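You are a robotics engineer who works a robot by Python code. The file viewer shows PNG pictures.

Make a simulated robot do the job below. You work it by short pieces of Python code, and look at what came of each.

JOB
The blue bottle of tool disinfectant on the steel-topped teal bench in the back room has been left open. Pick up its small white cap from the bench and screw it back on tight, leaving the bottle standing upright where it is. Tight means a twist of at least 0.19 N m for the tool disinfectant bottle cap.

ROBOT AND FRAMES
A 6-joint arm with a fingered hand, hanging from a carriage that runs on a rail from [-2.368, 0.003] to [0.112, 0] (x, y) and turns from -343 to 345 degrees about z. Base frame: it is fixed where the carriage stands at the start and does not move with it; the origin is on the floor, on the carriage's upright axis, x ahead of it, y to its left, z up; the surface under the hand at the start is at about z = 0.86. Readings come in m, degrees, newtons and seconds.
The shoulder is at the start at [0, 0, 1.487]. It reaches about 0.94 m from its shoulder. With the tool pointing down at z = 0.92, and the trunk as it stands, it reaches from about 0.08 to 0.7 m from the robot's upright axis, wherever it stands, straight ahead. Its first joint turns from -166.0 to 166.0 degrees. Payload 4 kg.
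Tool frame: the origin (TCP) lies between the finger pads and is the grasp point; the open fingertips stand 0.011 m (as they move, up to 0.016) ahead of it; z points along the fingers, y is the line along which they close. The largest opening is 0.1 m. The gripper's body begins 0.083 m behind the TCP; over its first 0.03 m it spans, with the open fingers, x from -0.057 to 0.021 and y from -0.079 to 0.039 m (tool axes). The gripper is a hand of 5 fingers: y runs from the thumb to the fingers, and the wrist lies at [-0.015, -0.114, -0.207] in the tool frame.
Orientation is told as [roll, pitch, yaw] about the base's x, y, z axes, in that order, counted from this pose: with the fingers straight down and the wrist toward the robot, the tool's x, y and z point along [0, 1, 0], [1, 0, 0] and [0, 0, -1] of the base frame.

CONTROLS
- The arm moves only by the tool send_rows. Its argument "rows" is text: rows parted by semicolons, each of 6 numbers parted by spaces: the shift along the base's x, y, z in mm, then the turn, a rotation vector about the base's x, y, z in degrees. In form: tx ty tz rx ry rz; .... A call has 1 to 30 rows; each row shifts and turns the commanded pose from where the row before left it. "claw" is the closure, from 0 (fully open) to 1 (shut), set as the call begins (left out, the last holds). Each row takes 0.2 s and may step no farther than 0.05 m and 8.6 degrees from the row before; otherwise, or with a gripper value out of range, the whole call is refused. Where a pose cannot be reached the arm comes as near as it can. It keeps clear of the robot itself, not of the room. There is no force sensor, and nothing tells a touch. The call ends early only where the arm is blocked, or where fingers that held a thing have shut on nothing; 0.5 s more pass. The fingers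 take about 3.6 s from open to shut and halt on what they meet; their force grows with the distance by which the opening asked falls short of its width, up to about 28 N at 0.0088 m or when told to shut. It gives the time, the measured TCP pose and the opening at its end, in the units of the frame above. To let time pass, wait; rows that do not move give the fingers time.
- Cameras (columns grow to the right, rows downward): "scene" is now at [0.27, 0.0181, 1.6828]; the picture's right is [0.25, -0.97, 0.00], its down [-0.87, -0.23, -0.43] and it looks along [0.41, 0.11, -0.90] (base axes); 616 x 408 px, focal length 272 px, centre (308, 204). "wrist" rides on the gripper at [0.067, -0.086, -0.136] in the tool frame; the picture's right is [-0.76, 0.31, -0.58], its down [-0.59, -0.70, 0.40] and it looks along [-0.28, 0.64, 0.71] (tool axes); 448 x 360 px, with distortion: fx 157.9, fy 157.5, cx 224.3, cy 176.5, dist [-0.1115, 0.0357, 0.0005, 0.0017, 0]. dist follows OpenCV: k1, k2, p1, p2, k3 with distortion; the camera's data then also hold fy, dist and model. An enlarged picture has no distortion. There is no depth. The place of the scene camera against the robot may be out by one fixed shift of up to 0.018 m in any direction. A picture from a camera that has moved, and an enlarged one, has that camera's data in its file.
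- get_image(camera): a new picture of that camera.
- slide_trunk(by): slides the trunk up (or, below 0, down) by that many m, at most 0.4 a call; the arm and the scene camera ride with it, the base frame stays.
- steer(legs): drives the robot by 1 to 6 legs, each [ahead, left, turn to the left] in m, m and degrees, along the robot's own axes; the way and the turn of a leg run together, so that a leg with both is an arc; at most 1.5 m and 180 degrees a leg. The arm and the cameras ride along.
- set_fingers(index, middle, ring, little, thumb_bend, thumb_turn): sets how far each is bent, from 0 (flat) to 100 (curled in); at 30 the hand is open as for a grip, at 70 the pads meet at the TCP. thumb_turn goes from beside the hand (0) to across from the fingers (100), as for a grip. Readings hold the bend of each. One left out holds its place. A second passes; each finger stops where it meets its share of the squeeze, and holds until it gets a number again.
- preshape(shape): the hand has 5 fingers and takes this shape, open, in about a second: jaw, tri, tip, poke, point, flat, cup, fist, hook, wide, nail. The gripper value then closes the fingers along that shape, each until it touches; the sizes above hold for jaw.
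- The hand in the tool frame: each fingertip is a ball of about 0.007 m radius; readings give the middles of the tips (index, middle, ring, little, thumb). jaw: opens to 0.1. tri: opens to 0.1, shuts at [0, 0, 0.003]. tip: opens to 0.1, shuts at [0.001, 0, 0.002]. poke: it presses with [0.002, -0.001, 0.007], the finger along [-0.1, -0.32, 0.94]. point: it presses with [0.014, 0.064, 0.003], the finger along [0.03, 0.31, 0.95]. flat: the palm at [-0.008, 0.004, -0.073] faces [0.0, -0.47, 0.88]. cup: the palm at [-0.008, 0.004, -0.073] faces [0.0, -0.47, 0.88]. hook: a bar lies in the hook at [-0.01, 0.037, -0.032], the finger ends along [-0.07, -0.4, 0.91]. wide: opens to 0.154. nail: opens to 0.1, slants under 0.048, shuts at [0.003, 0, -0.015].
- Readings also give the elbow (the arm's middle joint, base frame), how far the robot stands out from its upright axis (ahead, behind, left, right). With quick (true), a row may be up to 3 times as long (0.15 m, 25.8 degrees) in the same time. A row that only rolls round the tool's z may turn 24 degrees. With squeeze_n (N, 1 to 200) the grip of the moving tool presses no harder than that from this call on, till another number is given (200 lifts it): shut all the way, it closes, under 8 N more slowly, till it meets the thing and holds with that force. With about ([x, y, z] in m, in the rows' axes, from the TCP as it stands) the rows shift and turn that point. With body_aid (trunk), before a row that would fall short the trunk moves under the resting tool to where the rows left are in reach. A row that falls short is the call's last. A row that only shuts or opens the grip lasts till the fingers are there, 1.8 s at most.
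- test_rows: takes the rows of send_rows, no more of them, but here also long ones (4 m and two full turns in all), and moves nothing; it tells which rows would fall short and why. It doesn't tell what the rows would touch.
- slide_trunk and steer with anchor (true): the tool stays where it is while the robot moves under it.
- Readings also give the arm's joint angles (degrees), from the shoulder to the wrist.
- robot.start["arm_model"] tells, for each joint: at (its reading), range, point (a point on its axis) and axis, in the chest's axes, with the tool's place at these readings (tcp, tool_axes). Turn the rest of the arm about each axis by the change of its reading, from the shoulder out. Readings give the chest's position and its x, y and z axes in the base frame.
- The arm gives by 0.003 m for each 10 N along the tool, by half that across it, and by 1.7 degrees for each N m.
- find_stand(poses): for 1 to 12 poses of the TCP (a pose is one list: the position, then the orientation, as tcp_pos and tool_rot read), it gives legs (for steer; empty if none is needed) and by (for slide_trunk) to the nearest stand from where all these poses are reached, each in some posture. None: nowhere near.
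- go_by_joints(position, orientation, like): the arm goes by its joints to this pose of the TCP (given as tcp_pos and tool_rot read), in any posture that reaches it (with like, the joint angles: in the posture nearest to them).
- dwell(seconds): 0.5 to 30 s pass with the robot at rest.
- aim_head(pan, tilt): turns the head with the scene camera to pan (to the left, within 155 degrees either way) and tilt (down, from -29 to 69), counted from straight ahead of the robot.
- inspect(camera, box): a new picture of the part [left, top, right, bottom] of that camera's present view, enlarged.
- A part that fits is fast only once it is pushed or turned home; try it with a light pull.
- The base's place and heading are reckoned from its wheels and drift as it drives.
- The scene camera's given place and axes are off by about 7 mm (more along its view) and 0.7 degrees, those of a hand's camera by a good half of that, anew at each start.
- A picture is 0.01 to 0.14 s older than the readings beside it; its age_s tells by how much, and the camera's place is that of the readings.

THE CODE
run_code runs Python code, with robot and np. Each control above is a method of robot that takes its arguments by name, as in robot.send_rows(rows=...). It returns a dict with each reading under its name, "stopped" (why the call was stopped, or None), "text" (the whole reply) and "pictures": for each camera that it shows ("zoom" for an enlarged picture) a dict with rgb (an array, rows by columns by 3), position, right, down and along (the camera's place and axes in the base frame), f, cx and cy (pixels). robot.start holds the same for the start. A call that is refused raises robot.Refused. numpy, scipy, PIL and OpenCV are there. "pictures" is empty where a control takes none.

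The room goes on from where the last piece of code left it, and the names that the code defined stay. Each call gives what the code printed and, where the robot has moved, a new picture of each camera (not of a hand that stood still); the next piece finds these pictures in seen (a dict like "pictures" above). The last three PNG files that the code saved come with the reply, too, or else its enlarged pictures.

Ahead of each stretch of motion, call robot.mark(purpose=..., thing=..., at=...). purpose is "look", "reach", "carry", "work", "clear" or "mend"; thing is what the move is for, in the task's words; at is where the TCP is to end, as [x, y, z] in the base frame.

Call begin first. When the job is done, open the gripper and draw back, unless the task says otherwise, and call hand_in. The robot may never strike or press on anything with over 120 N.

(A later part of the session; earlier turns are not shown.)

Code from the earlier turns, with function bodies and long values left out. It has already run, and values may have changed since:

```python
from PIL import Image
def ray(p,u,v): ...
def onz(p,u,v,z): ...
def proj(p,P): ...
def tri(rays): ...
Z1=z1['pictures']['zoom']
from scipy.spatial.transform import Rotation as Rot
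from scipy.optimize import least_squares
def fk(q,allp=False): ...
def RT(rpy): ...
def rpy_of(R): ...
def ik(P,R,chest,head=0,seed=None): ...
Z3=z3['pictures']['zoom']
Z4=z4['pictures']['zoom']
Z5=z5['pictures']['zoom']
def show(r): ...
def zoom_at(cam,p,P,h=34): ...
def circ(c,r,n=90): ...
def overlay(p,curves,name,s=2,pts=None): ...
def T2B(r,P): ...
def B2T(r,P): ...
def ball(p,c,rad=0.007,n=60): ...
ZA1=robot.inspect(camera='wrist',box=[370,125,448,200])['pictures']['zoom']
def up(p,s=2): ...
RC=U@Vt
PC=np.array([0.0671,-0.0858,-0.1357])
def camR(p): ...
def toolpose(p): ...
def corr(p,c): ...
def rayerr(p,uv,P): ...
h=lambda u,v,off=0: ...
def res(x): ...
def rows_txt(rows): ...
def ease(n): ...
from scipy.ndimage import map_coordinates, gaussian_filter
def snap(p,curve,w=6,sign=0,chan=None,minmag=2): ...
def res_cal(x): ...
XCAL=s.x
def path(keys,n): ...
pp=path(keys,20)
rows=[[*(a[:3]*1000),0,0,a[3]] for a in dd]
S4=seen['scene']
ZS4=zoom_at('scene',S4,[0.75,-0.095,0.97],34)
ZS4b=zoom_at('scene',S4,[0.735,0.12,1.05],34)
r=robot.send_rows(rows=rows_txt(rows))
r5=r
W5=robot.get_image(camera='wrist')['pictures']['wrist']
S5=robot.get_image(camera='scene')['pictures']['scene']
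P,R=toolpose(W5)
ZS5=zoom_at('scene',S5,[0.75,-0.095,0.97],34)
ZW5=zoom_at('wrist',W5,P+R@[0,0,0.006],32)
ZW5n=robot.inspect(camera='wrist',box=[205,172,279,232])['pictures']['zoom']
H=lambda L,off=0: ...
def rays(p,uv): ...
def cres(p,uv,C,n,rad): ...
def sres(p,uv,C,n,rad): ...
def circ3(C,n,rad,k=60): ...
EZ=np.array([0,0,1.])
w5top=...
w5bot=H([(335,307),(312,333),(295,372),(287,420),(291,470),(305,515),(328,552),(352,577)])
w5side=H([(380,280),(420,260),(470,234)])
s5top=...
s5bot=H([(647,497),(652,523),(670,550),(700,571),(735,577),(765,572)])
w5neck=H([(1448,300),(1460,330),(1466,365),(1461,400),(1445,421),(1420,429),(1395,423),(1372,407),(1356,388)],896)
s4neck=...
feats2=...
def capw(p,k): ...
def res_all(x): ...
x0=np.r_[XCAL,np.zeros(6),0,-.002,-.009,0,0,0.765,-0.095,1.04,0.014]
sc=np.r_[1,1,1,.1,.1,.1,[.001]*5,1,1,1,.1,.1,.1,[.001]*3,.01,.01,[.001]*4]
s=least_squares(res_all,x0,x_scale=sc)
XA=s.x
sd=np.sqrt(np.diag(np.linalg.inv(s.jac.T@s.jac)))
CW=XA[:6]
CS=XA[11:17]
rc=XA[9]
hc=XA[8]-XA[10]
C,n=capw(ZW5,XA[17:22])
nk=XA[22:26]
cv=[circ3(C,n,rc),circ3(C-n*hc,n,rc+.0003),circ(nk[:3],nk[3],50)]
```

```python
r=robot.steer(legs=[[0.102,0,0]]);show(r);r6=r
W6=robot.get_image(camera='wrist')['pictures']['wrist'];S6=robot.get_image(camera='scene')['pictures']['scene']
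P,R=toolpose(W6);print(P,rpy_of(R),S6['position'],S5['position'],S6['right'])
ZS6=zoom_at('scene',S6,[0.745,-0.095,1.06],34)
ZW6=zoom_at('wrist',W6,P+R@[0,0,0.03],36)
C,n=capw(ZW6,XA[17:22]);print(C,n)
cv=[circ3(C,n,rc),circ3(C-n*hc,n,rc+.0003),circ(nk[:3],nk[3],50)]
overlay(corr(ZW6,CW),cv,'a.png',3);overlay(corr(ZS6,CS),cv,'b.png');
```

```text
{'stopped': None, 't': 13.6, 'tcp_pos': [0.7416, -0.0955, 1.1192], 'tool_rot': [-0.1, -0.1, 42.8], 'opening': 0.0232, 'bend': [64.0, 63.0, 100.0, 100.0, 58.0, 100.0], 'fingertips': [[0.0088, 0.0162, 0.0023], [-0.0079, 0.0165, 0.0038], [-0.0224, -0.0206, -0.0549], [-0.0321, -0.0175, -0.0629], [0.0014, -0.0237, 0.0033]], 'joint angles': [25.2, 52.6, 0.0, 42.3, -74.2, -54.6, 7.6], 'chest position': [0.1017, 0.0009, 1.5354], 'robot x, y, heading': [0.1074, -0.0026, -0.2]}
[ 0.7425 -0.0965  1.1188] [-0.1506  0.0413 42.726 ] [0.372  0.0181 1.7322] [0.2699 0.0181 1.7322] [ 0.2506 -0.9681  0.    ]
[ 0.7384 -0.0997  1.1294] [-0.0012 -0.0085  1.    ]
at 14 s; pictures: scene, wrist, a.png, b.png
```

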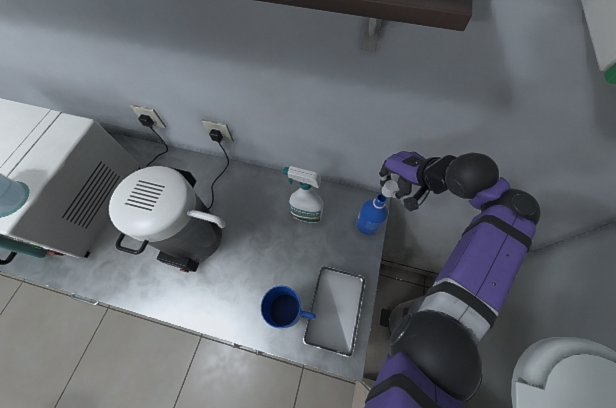

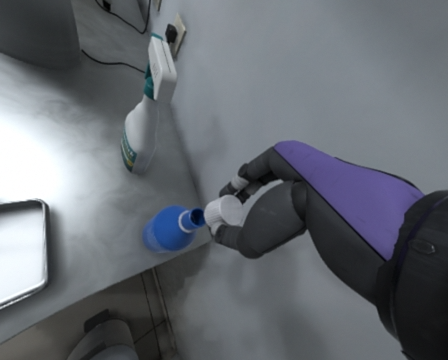

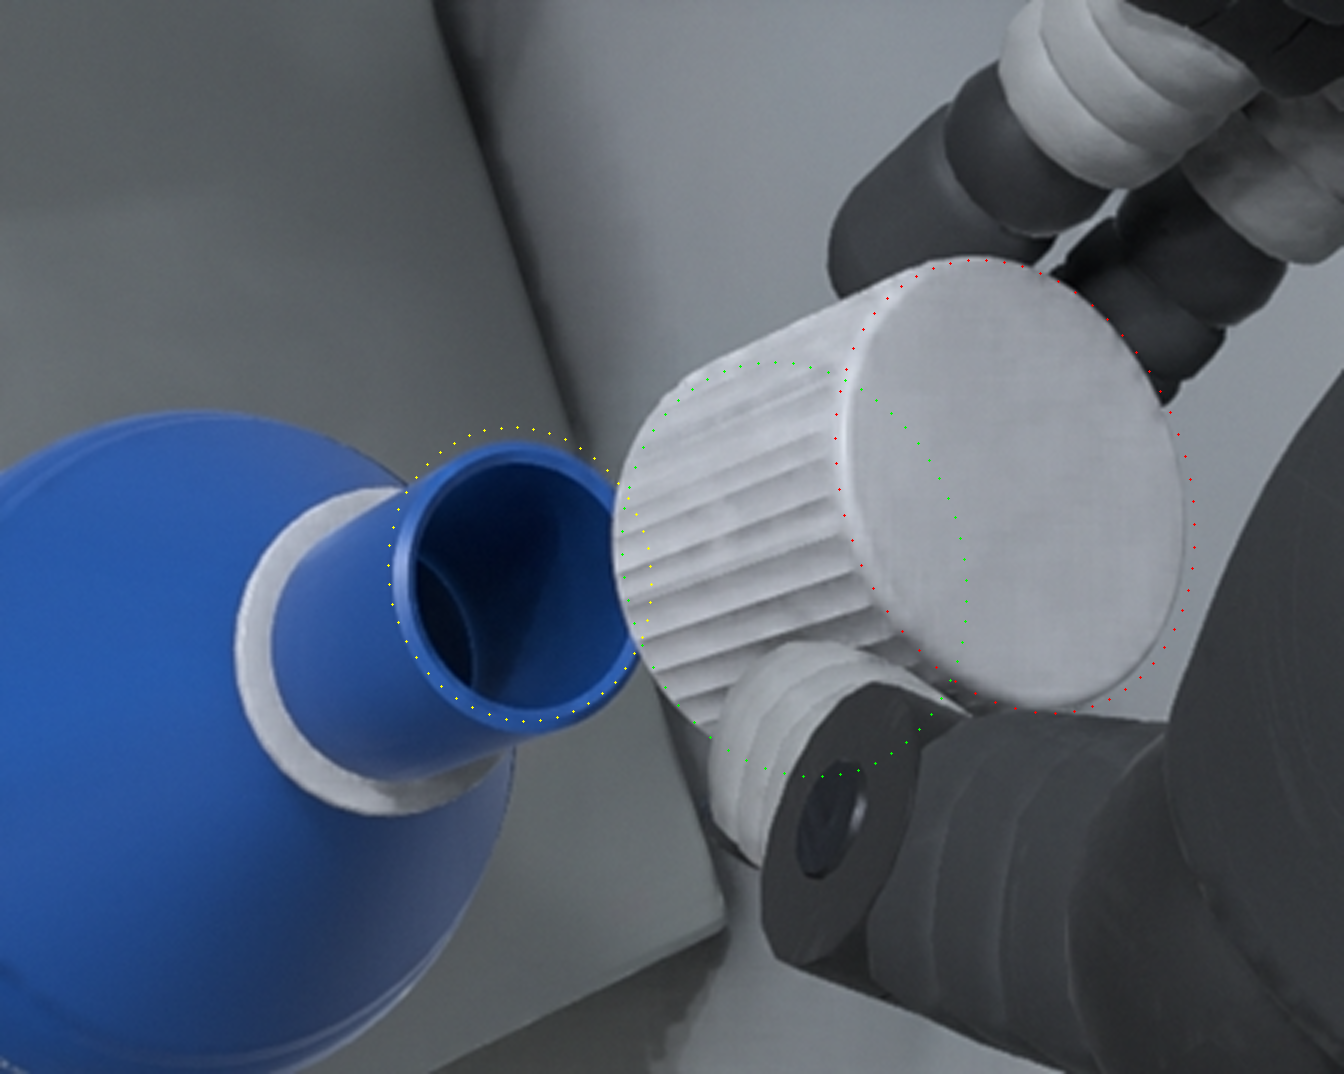

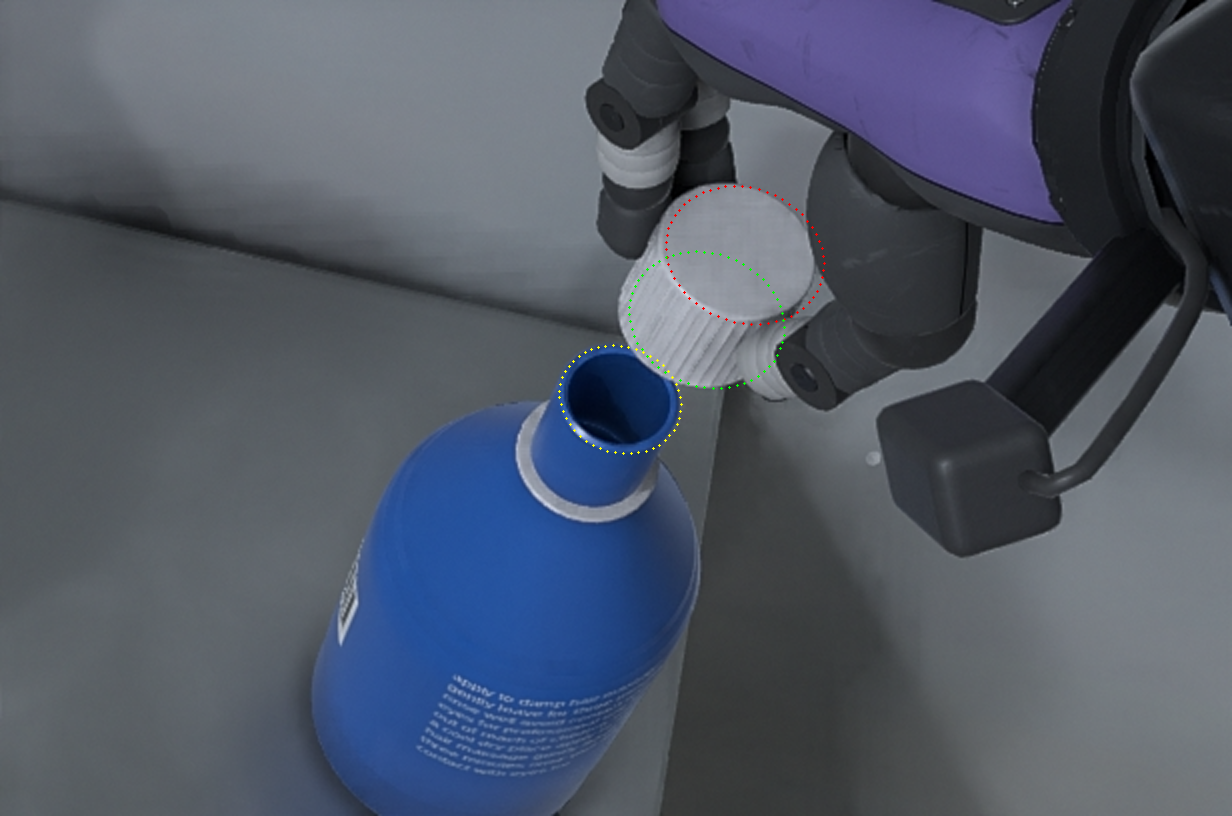

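```python
H3=lambda L:(np.array(L,float)+.5)/3-.5
def refine(p,uv,chan=None,w=2.5,cen=None):
    g=p['rgb'].astype(float);g=g.mean(2) if chan is None else g@np.array(chan)
    g=gaussian_filter(g,0.7)
    t=np.gradient(uv,axis=0);t/=np.linalg.norm(t,axis=1)[:,None];n=np.c_[t[:,1],-t[:,0]]
    out=[];ss=np.arange(-w,w+.01,.1)
    for a,b,tt in zip(uv,n,t):
        pr=np.mean([map_coordinates(g,[a[1]+ss*b[1]+k*tt[1],a[0]+ss*b[0]+k*tt[0]],order=3) for k in (-1.5,0,1.5)],0)
        d=np.abs(np.gradient(pr,.1));i=d.argmax()
        out.append(a+ss[i]*b if d[i]>5 and 0<i<len(ss)-1 else a)
    return np.array(out)
BL=[-1,0,1]
w6neck=refine(ZW6,H3([(420,477),(450,456),(485,443),(520,440),(555,446),(590,464),(612,485)]),BL)
w6neck2=H3([(634,668),(615,697),(585,720),(550,732),(515,731),(478,719),(440,690),(410,645),(394,595),(392,555),(400,512)])
w6top=H3([(930,263),(975,255),(1020,262),(1070,288),(1115,332),(1150,385),(1176,450),(1186,520),(1180,590),(1160,645),(1125,688),(1080,708),(1030,711),(980,697),(930,662),(885,610),(850,540),(836,470),(838,400),(856,335),(890,285)])
w6bot=H3([(670,394),(642,425),(622,470),(612,530),(617,590),(637,645),(668,695),(700,728)])
w6side=refine(ZW6,H3([(720,360),(760,339),(800,319),(860,289)]))
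s6neck=H([(615,347),(590,352),(570,367),(561,392),(567,420),(587,442),(620,454),(650,449),(671,432),(679,405),(673,380)])
s6top=H([(728,183),(762,189),(793,212),(811,244),(814,274),(801,303),(773,319),(743,323),(703,312),(673,287),(659,254),(665,217),(693,192)])
s6bot=refine(ZS6,H([(620,306),(625,332),(643,359),(673,380),(708,386),(738,381)]))
w6ring=refine(ZW6,H3([(380,488),(330,499),(285,528),(250,575),(235,640),(243,705),(275,763),(325,803),(385,815),(440,805),(480,783)]),BL)
s6ring=refine(ZS6,H([(535,409),(520,430),(516,457),(526,488),(552,512),(590,523),(625,516),(648,497)]),BL)
s4ring=refine(ZS4,H([(622,244),(609,262),(606,285),(616,313),(642,336),(678,345),(712,337),(731,321)]),BL)
w5neck=refine(ZW5n,w5neck[:5],BL).tolist()+w5neck[5:].tolist();w5neck=np.array(w5neck)
w5bot=refine(ZW5,w5bot)
def wcam(p,P,R,cw):
    q=dict(p);q['position']=P+R@PC;q['right'],q['down'],q['along']=(R@RC).T
    return corr(q,cw)
def caph(P,R,k):
    n=R@np.array([k[3],k[4],-1]);n/=np.linalg.norm(n);return P+R@k[:3],n
def poseres(P,R,p,rr):
    P1,R1=toolpose(p);P2=np.array(rr['tcp_pos']);R2=RT(rr['tool_rot'])
    return list((P-P1)/.0005)+list((P-P2)/.0006)+list(np.degrees(Rot.from_matrix(R@R1.T).as_rotvec())/.1)+list(np.degrees(Rot.from_matrix(R@R2.T).as_rotvec())/.1)
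def W(e,sg=0.15): return list(e/(sg*np.sqrt(len(e))))
def res6(x):
    out=list(res_cal(x[:11])*np.r_[np.ones(6),np.full(len(res_cal(XA[:11]))-6,0.6)]) if False else list(res_cal(x[:11])*WCAL)
    cw=x[:6];cs=x[11:17];k5=x[17:22];nk=x[22:26];rc=x[9];hc=x[8]-x[10];k6=x[26:31]
    P5=x[31:34];R5=RT(x[34:37]);P6=P5+[0.1021,0,0];rb=x[39]
    out+=list(cs[:3]/9)+list(cs[3:]/0.45)+poseres(P5,R5,W5,r5)+poseres(P6,R5,W6,r6)+list((k6-k5)/[.0003,.0003,.0003,.01,.01])+[(rb-rc-.0003)/.0002]
    for f in feats2:
        pp_=[(wcam(p,P5,R5,cw) if p is ZW5 else corr(p,cw if a=='w' else cs),uv) for a,p,uv in f]
        P,_=tri([ray(p,*uv) for p,uv in pp_])
        for p,uv in pp_: out+=list(rayerr(p,uv,P)/0.8)
    C,n=caph(P5,R5,k5);a=wcam(ZW5,P5,R5,cw);b=corr(ZS5,cs)
    for e in (cres(a,w5top,C,n,rc),cres(a,w5bot,C-n*hc,n,rb),sres(a,w5side,C,n,rb),cres(b,s5top,C,n,rc),cres(b,s5bot,C-n*hc,n,rb),
              cres(wcam(ZW5n,P5,R5,cw),w5neck,nk[:3],EZ,nk[3]),cres(corr(ZS4,cs),s4neck,nk[:3],EZ,nk[3])): out+=W(e)
    C,n=caph(P6,R5,k6);a=wcam(ZW6,P6,R5,cw);b=corr(ZS6,cs);G=np.r_[nk[:2],x[37]]
    for e in (cres(a,w6top,C,n,rc),cres(a,w6bot,C-n*hc,n,rb),sres(a,w6side,C,n,rb),cres(b,s6top,C,n,rc),cres(b,s6bot,C-n*hc,n,rb),
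              cres(a,w6neck,nk[:3],EZ,nk[3]),cres(a,w6neck2,nk[:3],EZ,nk[3]),cres(b,s6neck,nk[:3],EZ,nk[3]),
              cres(a,w6ring,G,EZ,x[38]),cres(b,s6ring,G,EZ,x[38]),cres(corr(ZS4,cs),s4ring,G,EZ,x[38])): out+=W(e)
    return np.array(out)
WCAL=np.r_[np.ones(6),np.full(len(res_cal(XA[:11]))-6,0.6)]
x0=np.r_[XA,XA[17:22],0.64,-0.096,1.119,0,0,42.8,1.033,0.0165,0.0164]
sc6=np.r_[sc,[.001]*3,.01,.01,[.001]*3,.1,.1,.1,.001,.001,.001]
s=least_squares(res6,x0,x_scale=sc6);X6=s.x;cov=np.linalg.inv(s.jac.T@s.jac);sd=np.sqrt(np.diag(cov))
for nm,a,b in (('cw',0,6),('cap',6,11),('cs',11,17),('in hand5',17,22),('in hand6',26,31),('neck',22,26),('pose',31,37),('ring,rb',37,40)): print(nm,X6[a:b],sd[a:b])
print(s.cost*2,len(s.fun),np.abs(s.fun).max())
def rel(x):
    C,n=caph(x[31:34]+[0.1021,0,0],RT(x[34:37]),x[26:31]);return np.r_[(x[22:25]-(C-n*(x[8]-x[10])))*1000,np.degrees(n[:2])]
sm=np.array([rel(v) for v in np.random.multivariate_normal(X6,cov,300)]);print(rel(X6),sm.std(0))
CW=X6[:6];CS=X6[11:17];rc=X6[9];rb=X6[39];hc=X6[8]-X6[10];nk=X6[22:26];P6=X6[31:34]+[0.1021,0,0];R6=RT(X6[34:37]);C,n=caph(P6,R6,X6[26:31])
cv=[circ3(C,n,rc),circ3(C-n*hc,n,rb),circ(nk[:3],nk[3],50),circ([*nk[:2],X6[37]],X6[38],50)]
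overlay(wcam(ZW6,P6,R6,CW),cv,'a.png',3);overlay(corr(ZS6,CS),cv,'b.png');
```

```text
cw [-4.5679 -1.6744 -0.4938  0.0468 -0.2133 -0.0208] [0.7295 0.7829 1.1966 0.1255 0.1336 0.0709]
cap [0.3604 0.2582 0.8908 0.0162 0.8621] [0.0012 0.0006 0.0016 0.0001 0.0016]
cs [ 3.57    2.8329 14.0109 -0.4757 -0.3366 -0.0341] [2.4308 2.0787 1.9504 0.1614 0.178  0.1214]
in hand5 [-0.0005 -0.0044 -0.0095 -0.0127 -0.0091] [0.0008 0.0009 0.0013 0.0104 0.0105]
in hand6 [-0.     -0.0043 -0.0094 -0.028  -0.013 ] [0.0008 0.0009 0.0013 0.0104 0.0105]
neck [ 0.737  -0.0913  1.0602  0.0135] [0.001  0.0006 0.0012 0.0001]
pose [ 0.64   -0.0958  1.1191 -0.1062 -0.0362 42.8185] [0.0003 0.0003 0.0003 0.049  0.0492 0.0483]
ring,rb [1.029  0.0166 0.0166] [0.0013 0.0001 0.0002]
62.53701397481868 428 1.8271748580075122
[ -1.7164   6.649  -39.622    0.4457  -1.6292] [0.6894 0.2254 1.001  0.7345 0.4373]
at 14 s; pictures: a.png, b.png
```

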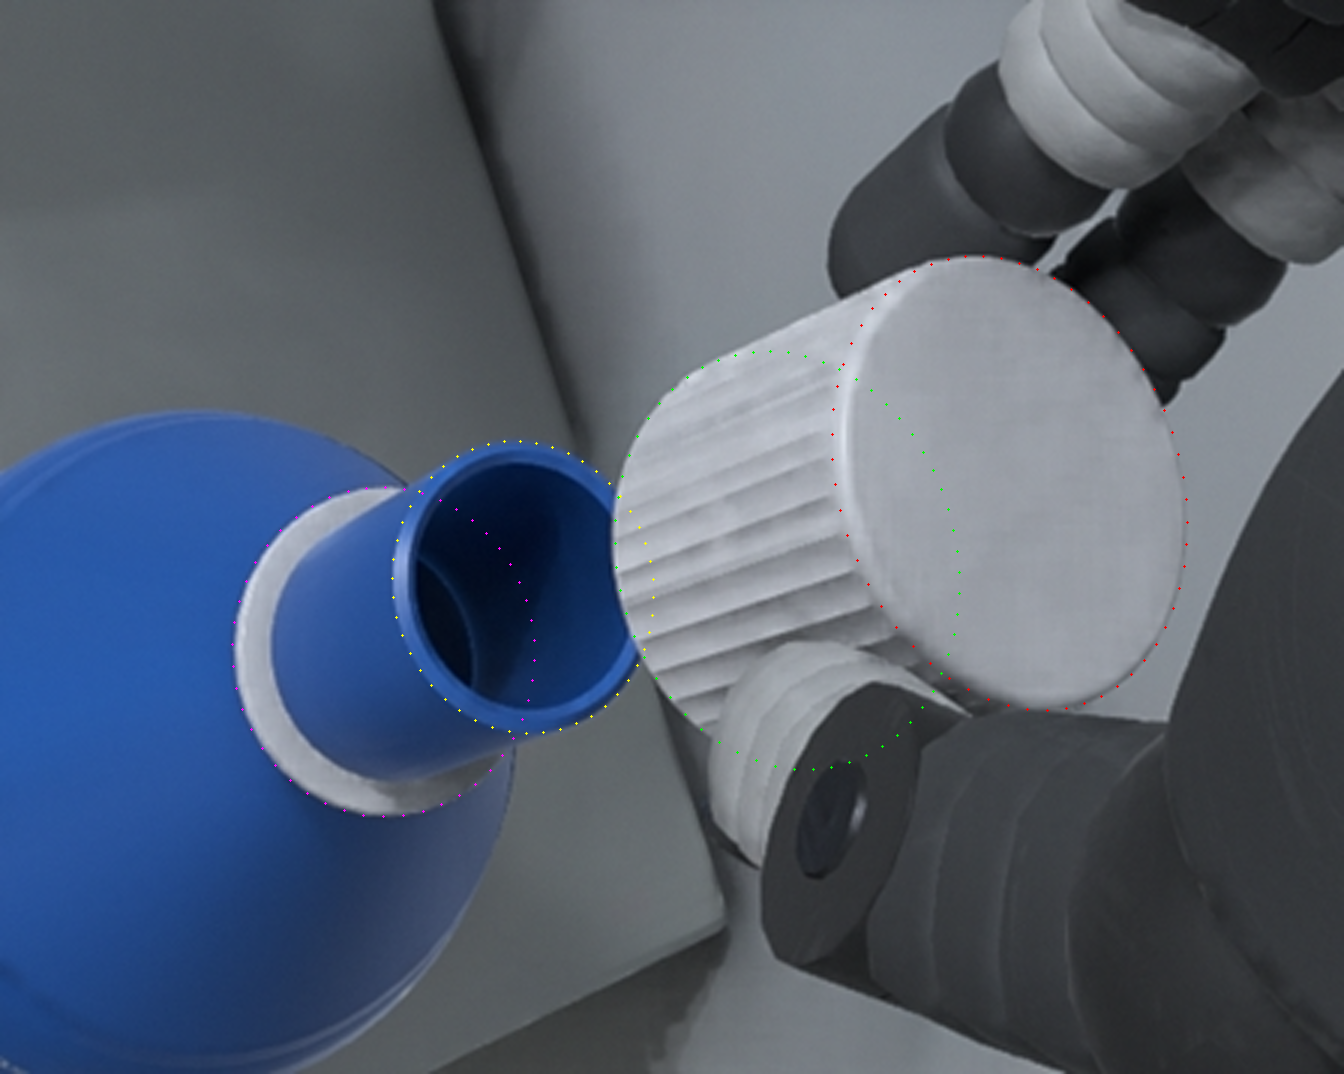

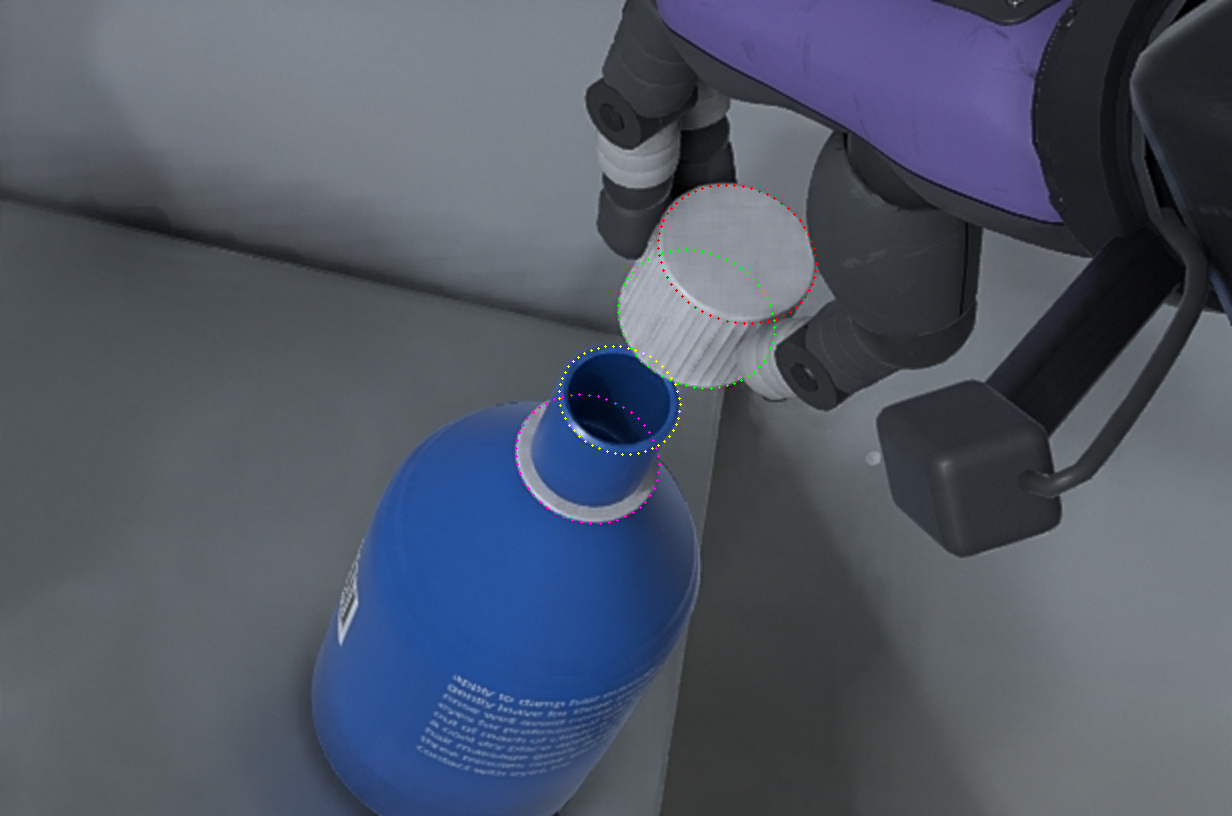

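```python
ab=(C-n*hc)-P6
wl=np.array([.3,.4,.3,0,0]);wz=ease(5)
rows=[[-1.7*a,6.65*a,-35.5*b,-1.2*a,-0.3*a,0] for a,b in zip(wl,wz)]
r=robot.send_rows(rows=rows_txt(rows),about=[float(v) for v in ab]);show(r);r7=r
def look(hw=36):
    Wp=robot.get_image(camera='wrist')['pictures']['wrist'];Sp=robot.get_image(camera='scene')['pictures']['scene']
    P,R=toolpose(Wp);print('cam-based pose',P,rpy_of(R))
    return Wp,Sp,robot.inspect(camera='wrist',box=[168,178,258,250])['pictures']['zoom'],robot.inspect(camera='scene',box=[326,170,429,238])['pictures']['zoom']
W7,S7,ZW7,ZS7=look()
dR=Rot.from_rotvec(np.radians([-1.2,-.3,0])).as_matrix()
R7=dR@R6;P7=P6+ab+np.array([-1.7,6.65,-35.5])/1000-dR@ab;print(P7,rpy_of(R7))
C,n=caph(P7,R7,X6[26:31])
cv=[circ3(C,n,rc),circ3(C-n*hc,n,rb),circ(nk[:3],nk[3],50),circ([*nk[:2],X6[37]],X6[38],50)]
overlay(wcam(ZW7,P7,R7,CW),cv,'a.png',3);overlay(corr(ZS7,CS),cv,'b.png');
```

```text
{'stopped': None, 't': 15.1, 'tcp_pos': [0.741, -0.0878, 1.0836], 'tool_rot': [-1.3, 0.7, 42.8], 'opening': 0.0232, 'bend': [65.0, 62.0, 100.0, 100.0, 58.0, 100.0], 'fingertips': [[0.0088, 0.0162, 0.0023], [-0.0079, 0.0165, 0.0038], [-0.0224, -0.0206, -0.0549], [-0.0321, -0.0175, -0.0629], [0.0005, -0.0234, 0.0031]], 'joint angles': [24.0, 48.8, 0.0, 43.2, -67.8, -54.5, 1.0], 'chest position': [0.1022, 0.0009, 1.5354], 'robot x, y, heading': [0.1079, -0.0026, -0.2]}
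cam-based pose [ 0.7422 -0.0877  1.0839] [-1.2355  0.5848 42.8519]
[ 0.7403 -0.0888  1.0835] [-1.1904  0.5593 42.8135]
at 15 s; pictures: scene, wrist, a.png, b.png
```

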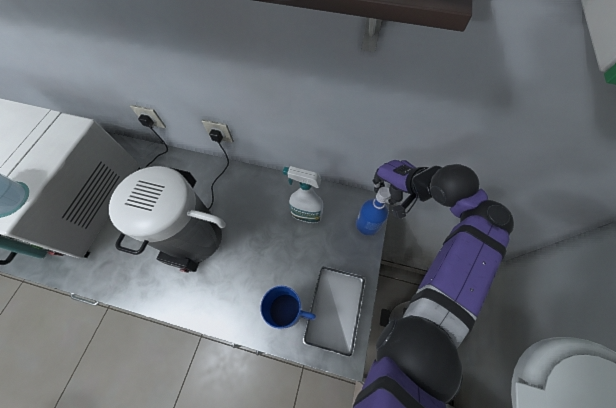

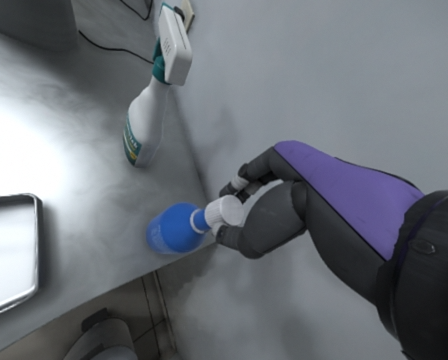

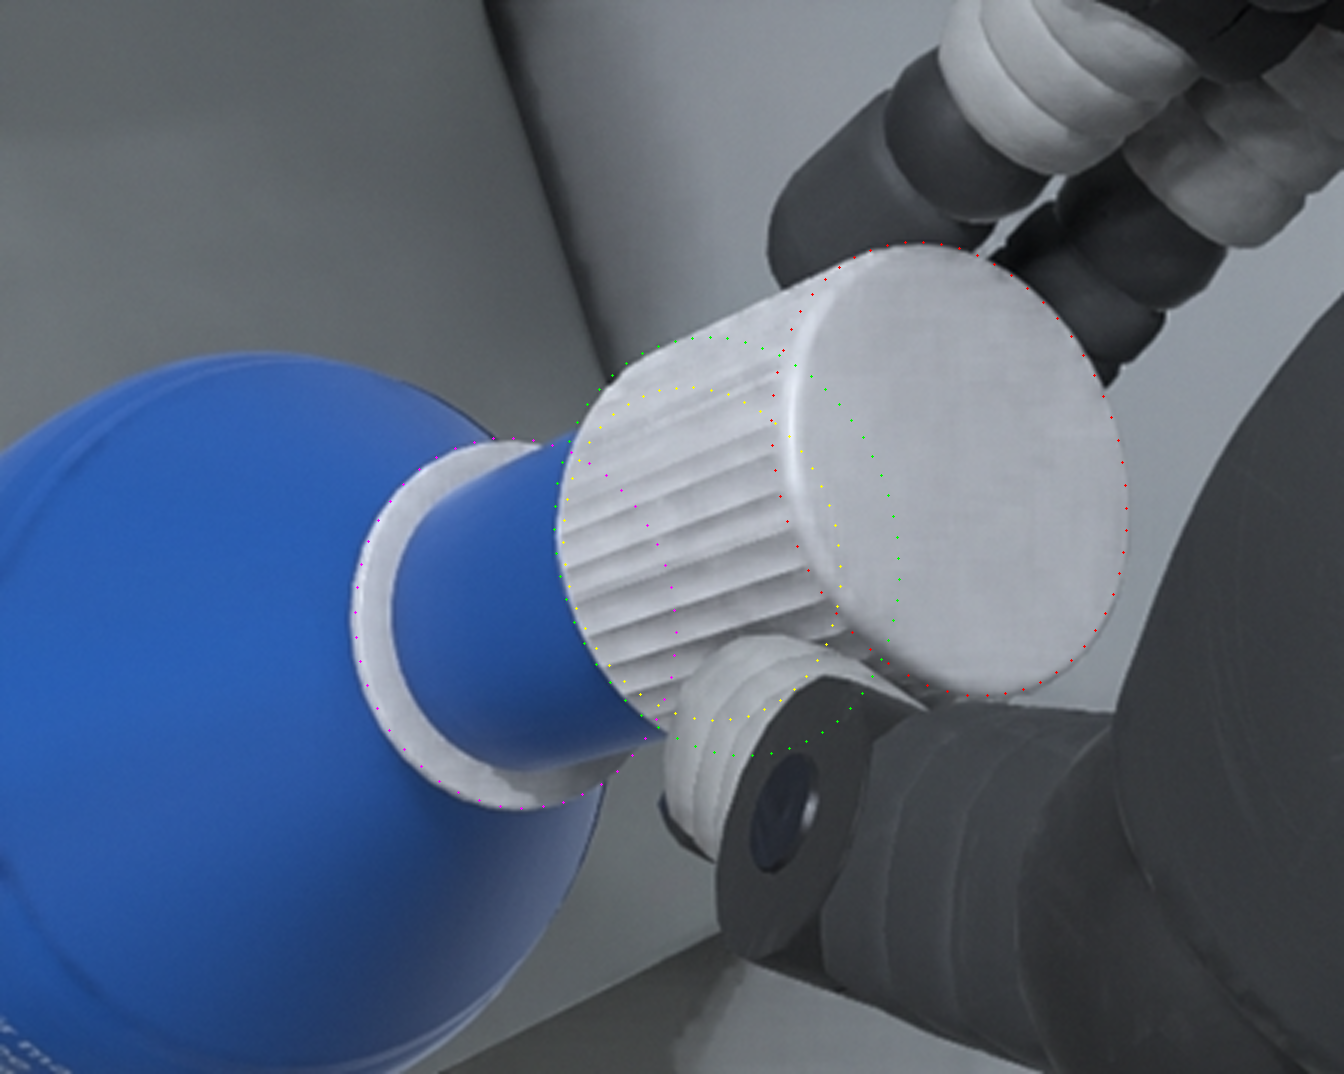

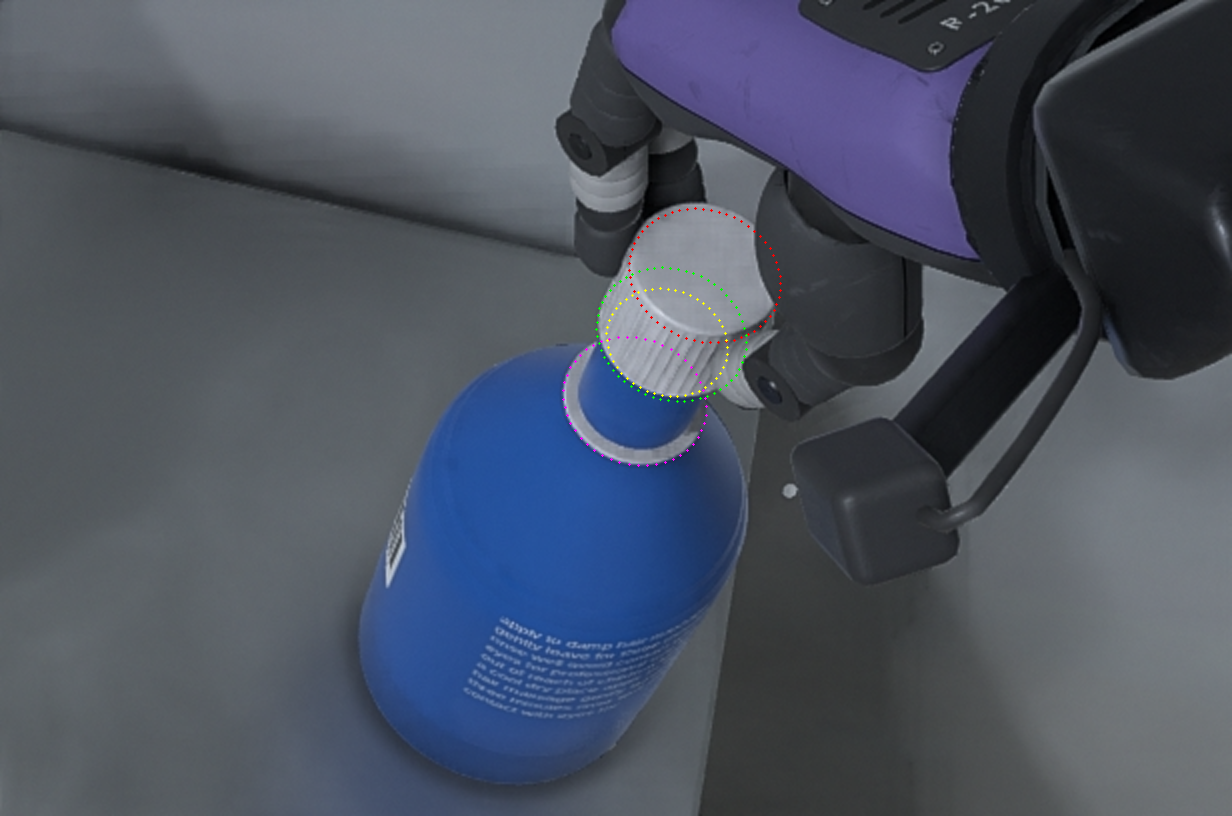

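```python
def arc(p,C,n,rad,a0,a1,k):
    e=p['position']-C;e-=n*(e@n);e/=np.linalg.norm(e);f=np.cross(n,e);t=np.radians(np.linspace(a0,a1,k))
    return C+rad*(np.outer(np.cos(t),e)+np.outer(np.sin(t),f))
def sn(p,cv,chan=None,w=4):
    uv=proj(p,cv);o=refine(p,uv,chan,w);return o[np.linalg.norm(o-uv,axis=1)>1e-9]
RZ=X6[37];RR=X6[38]
def track(ZW,ZS,Wp,rr,P0,R0_,k0,b0,use_s=True,ringarc=(-85,75),w=4,draw=True):
    x=np.r_[P0,rpy_of(R0_),k0,b0];xs=np.r_[[.001]*3,[.1]*3,[.001]*3,.01,.01,.001,.001]
    for it in range(2):
        P=x[:3];R=RT(x[3:6]);C,n=caph(P,R,x[6:11]);G=np.r_[x[11:13],RZ];a=wcam(ZW,P,R,CW);b=corr(ZS,CS);ww=w if it==0 else 2
        o=dict(wt=sn(a,arc(a,C,n,rc,95,265,16),None,ww),wb=sn(a,arc(a,C-n*hc,n,rb,-80,40,14),[1,0,0],ww),wr=sn(a,arc(a,G,EZ,RR,*ringarc,16),BL,ww))
        if use_s: o.update(st=sn(b,arc(b,C,n,rc,150,250,10),None,ww),sb=sn(b,arc(b,C-n*hc,n,rb,-70,35,10),[1,0,0],ww),sr=sn(b,arc(b,G,EZ,RR,-85,70,12),BL,2))
        def f(x):
            P=x[:3];R=RT(x[3:6]);C,n=caph(P,R,x[6:11]);G=np.r_[x[11:13],RZ];a=wcam(ZW,P,R,CW)
            out=poseres(P,R,Wp,rr)+list((x[6:11]-k0)/KSIG)+list((x[11:13]-b0)/BSIG)
            out+=W(cres(a,o['wt'],C,n,rc))+W(cres(a,o['wb'],C-n*hc,n,rb))+W(cres(a,o['wr'],G,EZ,RR))
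            if use_s: out+=W(cres(b,o['st'],C,n,rc),.2)+W(cres(b,o['sb'],C-n*hc,n,rb),.2)+W(cres(b,o['sr'],G,EZ,RR),.2)
            return np.array(out)
        s=least_squares(f,x,x_scale=xs);x=s.x
    P=x[:3];R=RT(x[3:6]);C,n=caph(P,R,x[6:11]);G=np.r_[x[11:13],RZ]
    print('chi2',round(2*s.cost,1),{k:len(v) for k,v in o.items()});print('pose',x[:6],'in hand',x[6:11],'bottle',x[11:13]);print('cap top',C,'bottom',C-n*hc,'tilt',np.degrees(n[:2]))
    cv=[circ3(C,n,rc),circ3(C-n*hc,n,rb),circ(G,RR,50)]
    if draw:
        overlay(wcam(ZW,P,R,CW),cv,'a.png',3,np.vstack([o['wt'],o['wb'],o['wr']]));overlay(b,cv,'b.png',2,np.vstack([o['st'],o['sb'],o['sr']]) if use_s else None)
    return x
KSIG=np.array([.0005,.0005,.0005,.015,.015]);BSIG=0.0003
x7=track(ZW7,ZS7,W7,r7,P7+[.0008,0,0],R7,X6[26:31],nk[:2])
```

```text
chi2 12.6 {'wt': 16, 'wb': 9, 'wr': 14, 'st': 9, 'sb': 10, 'sr': 12}
pose [ 0.7413 -0.0883  1.0837 -1.2617  0.6654 42.8264] in hand [-0.0002 -0.0042 -0.0094 -0.0198 -0.008 ] bottle [ 0.7373 -0.0911]
cap top [ 0.7383 -0.0911  1.0931] bottom [ 0.7382 -0.0912  1.0644] tilt [0.0664 0.2335]
at 15 s; pictures: a.png, b.png
```

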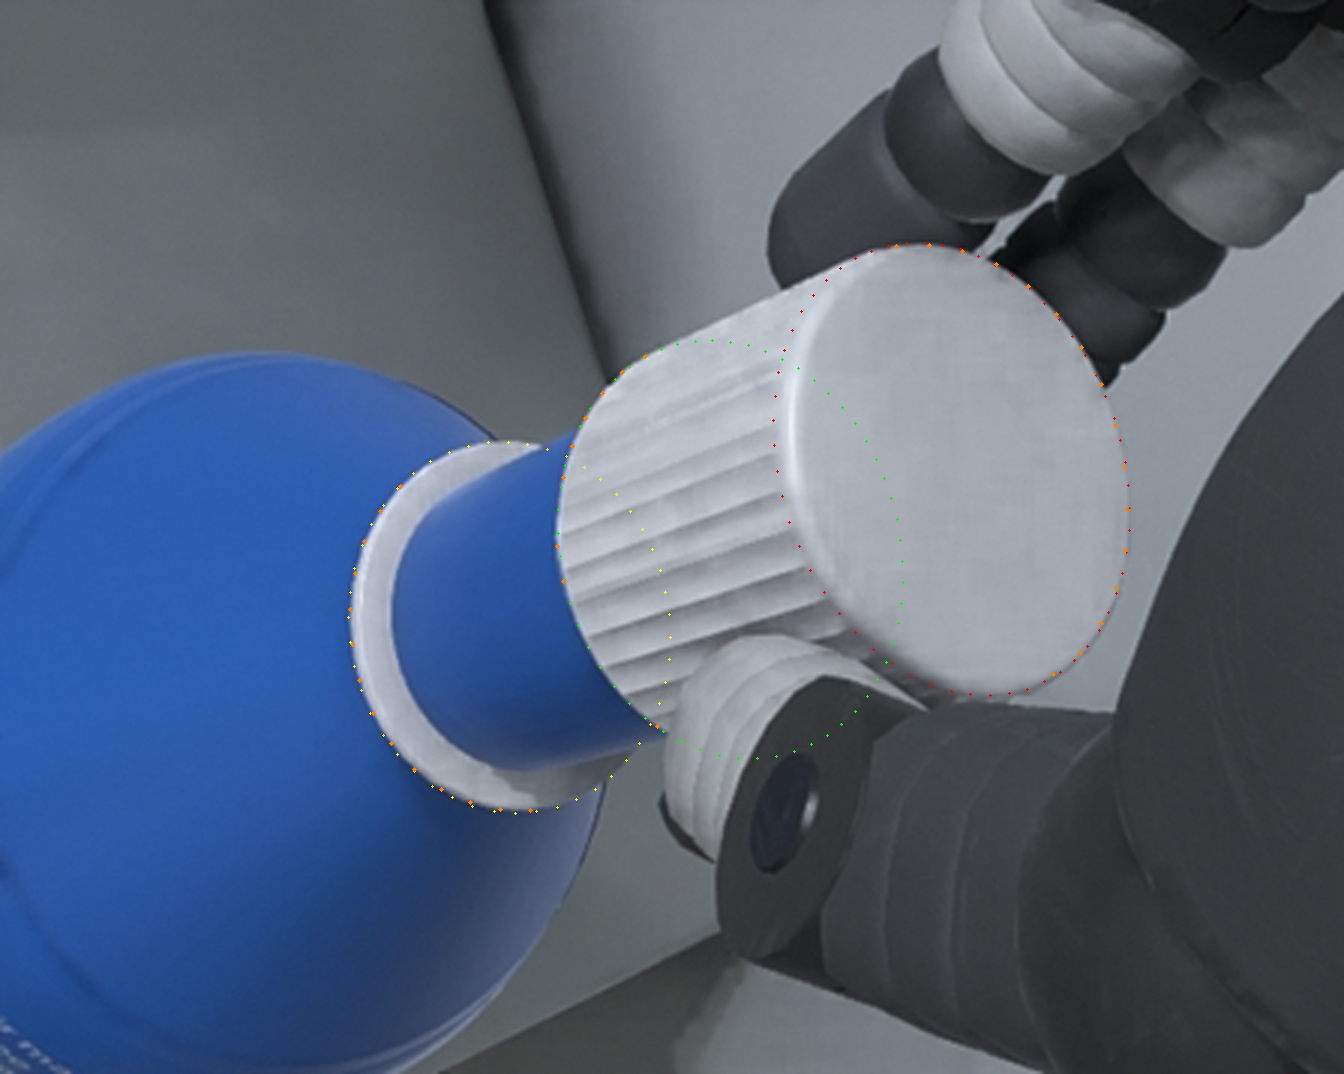

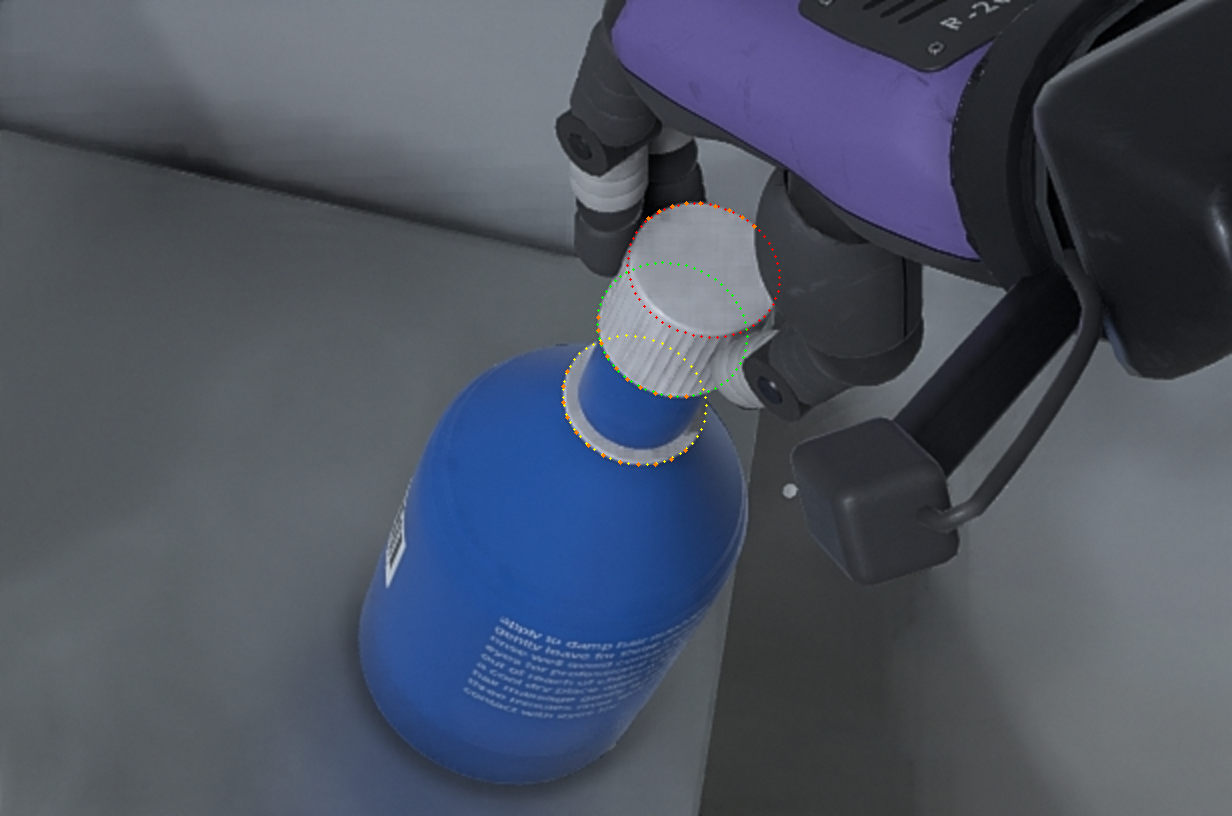

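```python
r=robot.send_rows(rows='-0.9 0 -2 0 0 0; 0 0 -3 0 0 0; 0 0 -3 0 0 0; 0 0 -3 0 0 0');show(r);r8=r
W8,S8,ZW8,ZS8=look()
x8=track(ZW8,ZS8,W8,r8,x7[:3]+[-.0009,0,-.011],RT(x7[3:6]),x7[6:11],x7[11:13])
```

```text
{'stopped': None, 't': 16.2, 'tcp_pos': [0.7399, -0.0893, 1.0726], 'tool_rot': [-1.2, 0.7, 42.9], 'opening': 0.0232, 'bend': [65.0, 62.0, 100.0, 100.0, 58.0, 100.0], 'fingertips': [[0.0088, 0.0162, 0.0023], [-0.0079, 0.0165, 0.0038], [-0.0224, -0.0206, -0.0549], [-0.0321, -0.0175, -0.0629], [0.0005, -0.0234, 0.0031]], 'joint angles': [23.9, 48.3, 0.0, 41.7, -65.3, -53.7, -2.0], 'chest position': [0.1021, 0.0009, 1.5354], 'robot x, y, heading': [0.1079, -0.0026, -0.2]}
cam-based pose [ 0.7399 -0.0885  1.0709] [-1.1761  0.574  42.7859]
chi2 11.8 {'wt': 15, 'wb': 11, 'wr': 13, 'st': 9, 'sb': 10, 'sr': 11}
pose [ 0.7402 -0.0885  1.0718 -1.1829  0.6365 42.843 ] in hand [-0.0002 -0.004  -0.0093 -0.0192 -0.0037] bottle [ 0.7372 -0.0912]
cap top [ 0.7374 -0.0912  1.0811] bottom [ 0.7373 -0.0914  1.0524] tilt [0.254  0.3502]
at 16 s; pictures: scene, wrist, a.png, b.png
```

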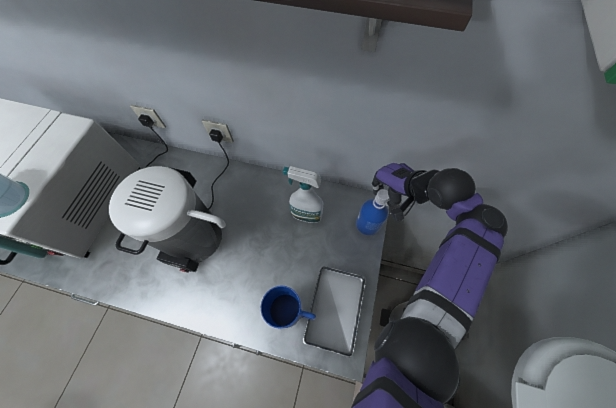

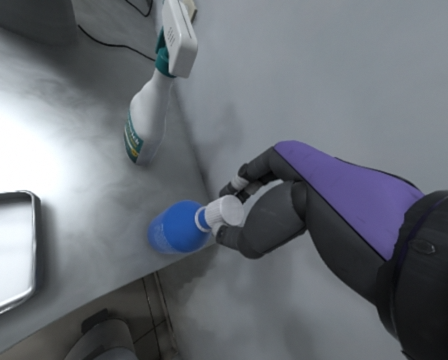

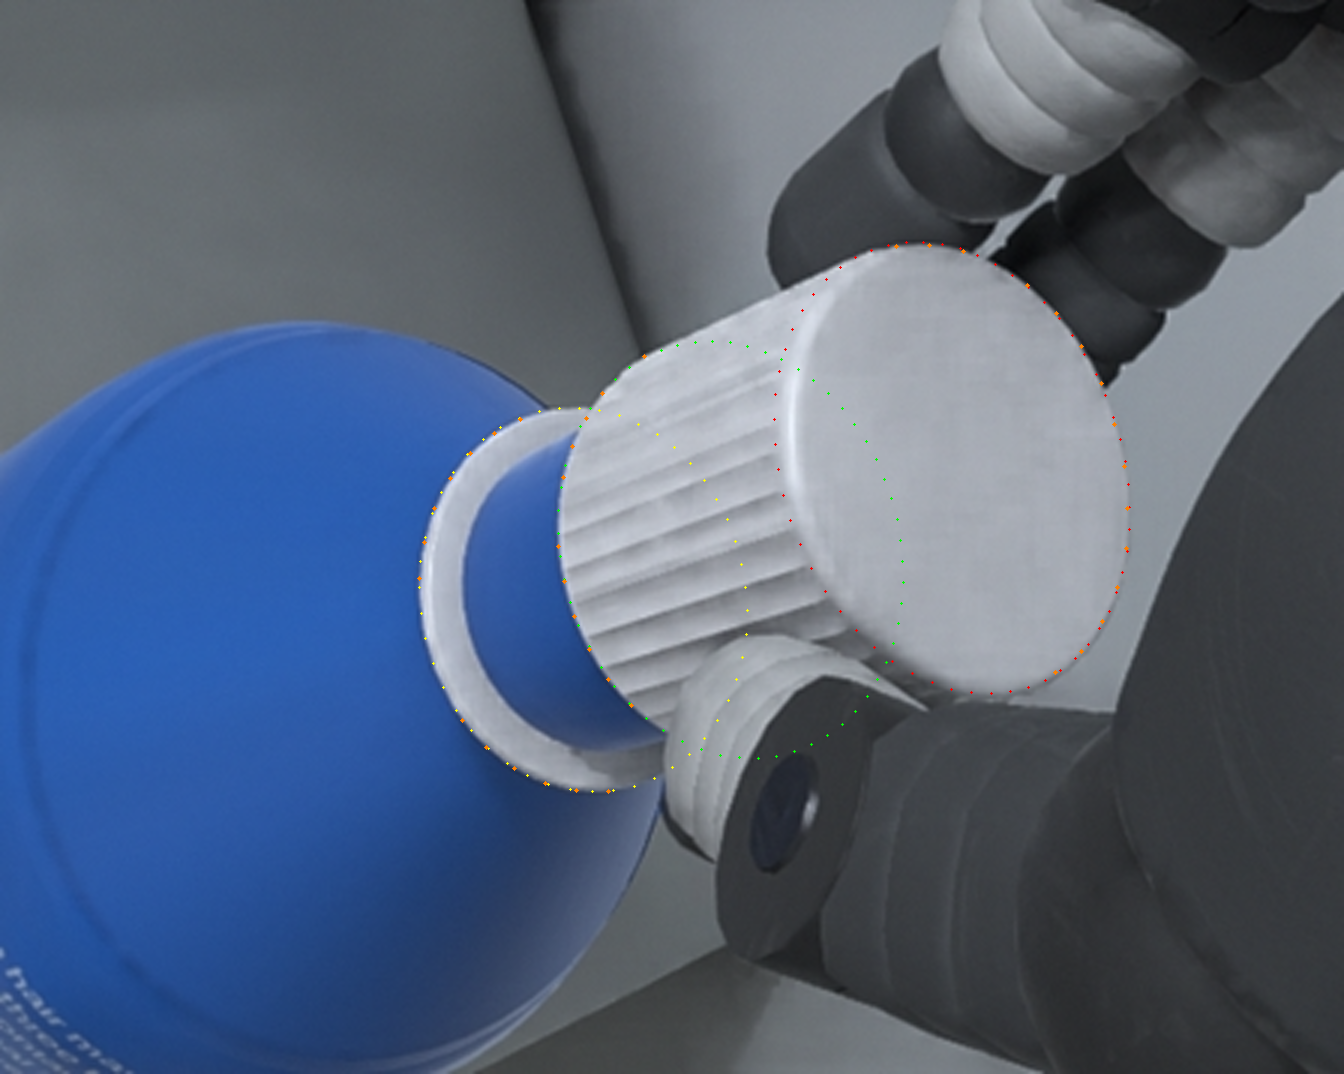

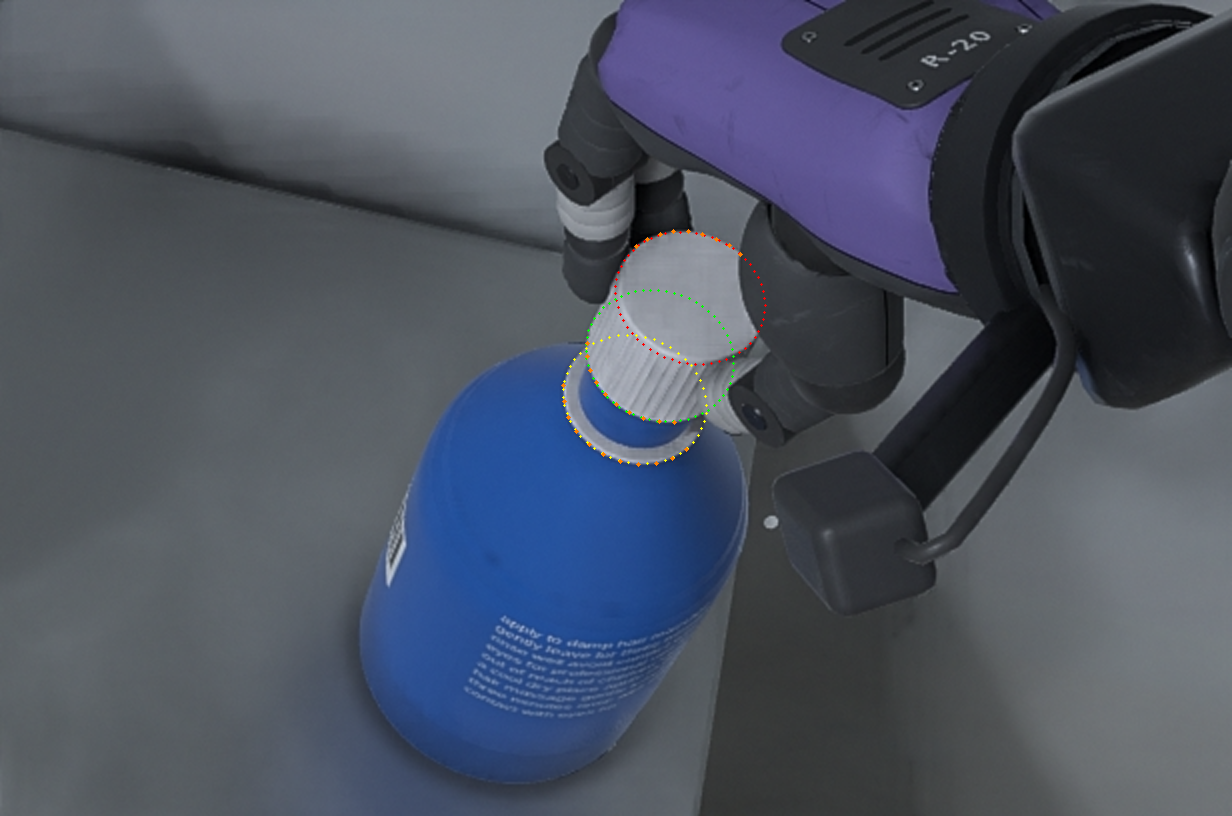

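```python
r=robot.send_rows(rows='0 0 -4 0 0 0; 0 0 -3 0 0 0; 0 0 -3 0 0 0; 0 0 -2 0 0 0');show(r);r9=r
W9,S9,ZW9,ZS9=look()
x9=track(ZW9,ZS9,W9,r9,x8[:3]+[0,0,-.012],RT(x8[3:6]),x8[6:11],x8[11:13],ringarc=(-60,50))
```

```text
{'stopped': None, 't': 17.3, 'tcp_pos': [0.7409, -0.0874, 1.061], 'tool_rot': [-1.2, 0.7, 42.9], 'opening': 0.0232, 'bend': [64.0, 63.0, 100.0, 100.0, 58.0, 100.0], 'fingertips': [[0.0088, 0.0162, 0.0023], [-0.0079, 0.0165, 0.0038], [-0.0224, -0.0206, -0.0549], [-0.0321, -0.0175, -0.0629], [0.0005, -0.0234, 0.0031]], 'joint angles': [23.8, 48.0, 0.0, 40.2, -62.9, -52.9, -4.8], 'chest position': [0.1021, 0.0009, 1.5354], 'robot x, y, heading': [0.1079, -0.0026, -0.2]}
cam-based pose [ 0.7411 -0.0885  1.0605] [-1.1852  0.7596 42.8916]
chi2 8.7 {'wt': 15, 'wb': 9, 'wr': 14, 'st': 8, 'sb': 10, 'sr': 8}
pose [ 0.7406 -0.0883  1.0605 -1.1935  0.7325 42.8956] in hand [ 0.     -0.0041 -0.0092 -0.0197 -0.0061] bottle [ 0.7372 -0.0911]
cap top [ 0.7375 -0.0908  1.0697] bottom [ 0.7374 -0.091   1.041 ] tilt [0.2383 0.3084]
at 17 s; pictures: scene, wrist, a.png, b.png
```

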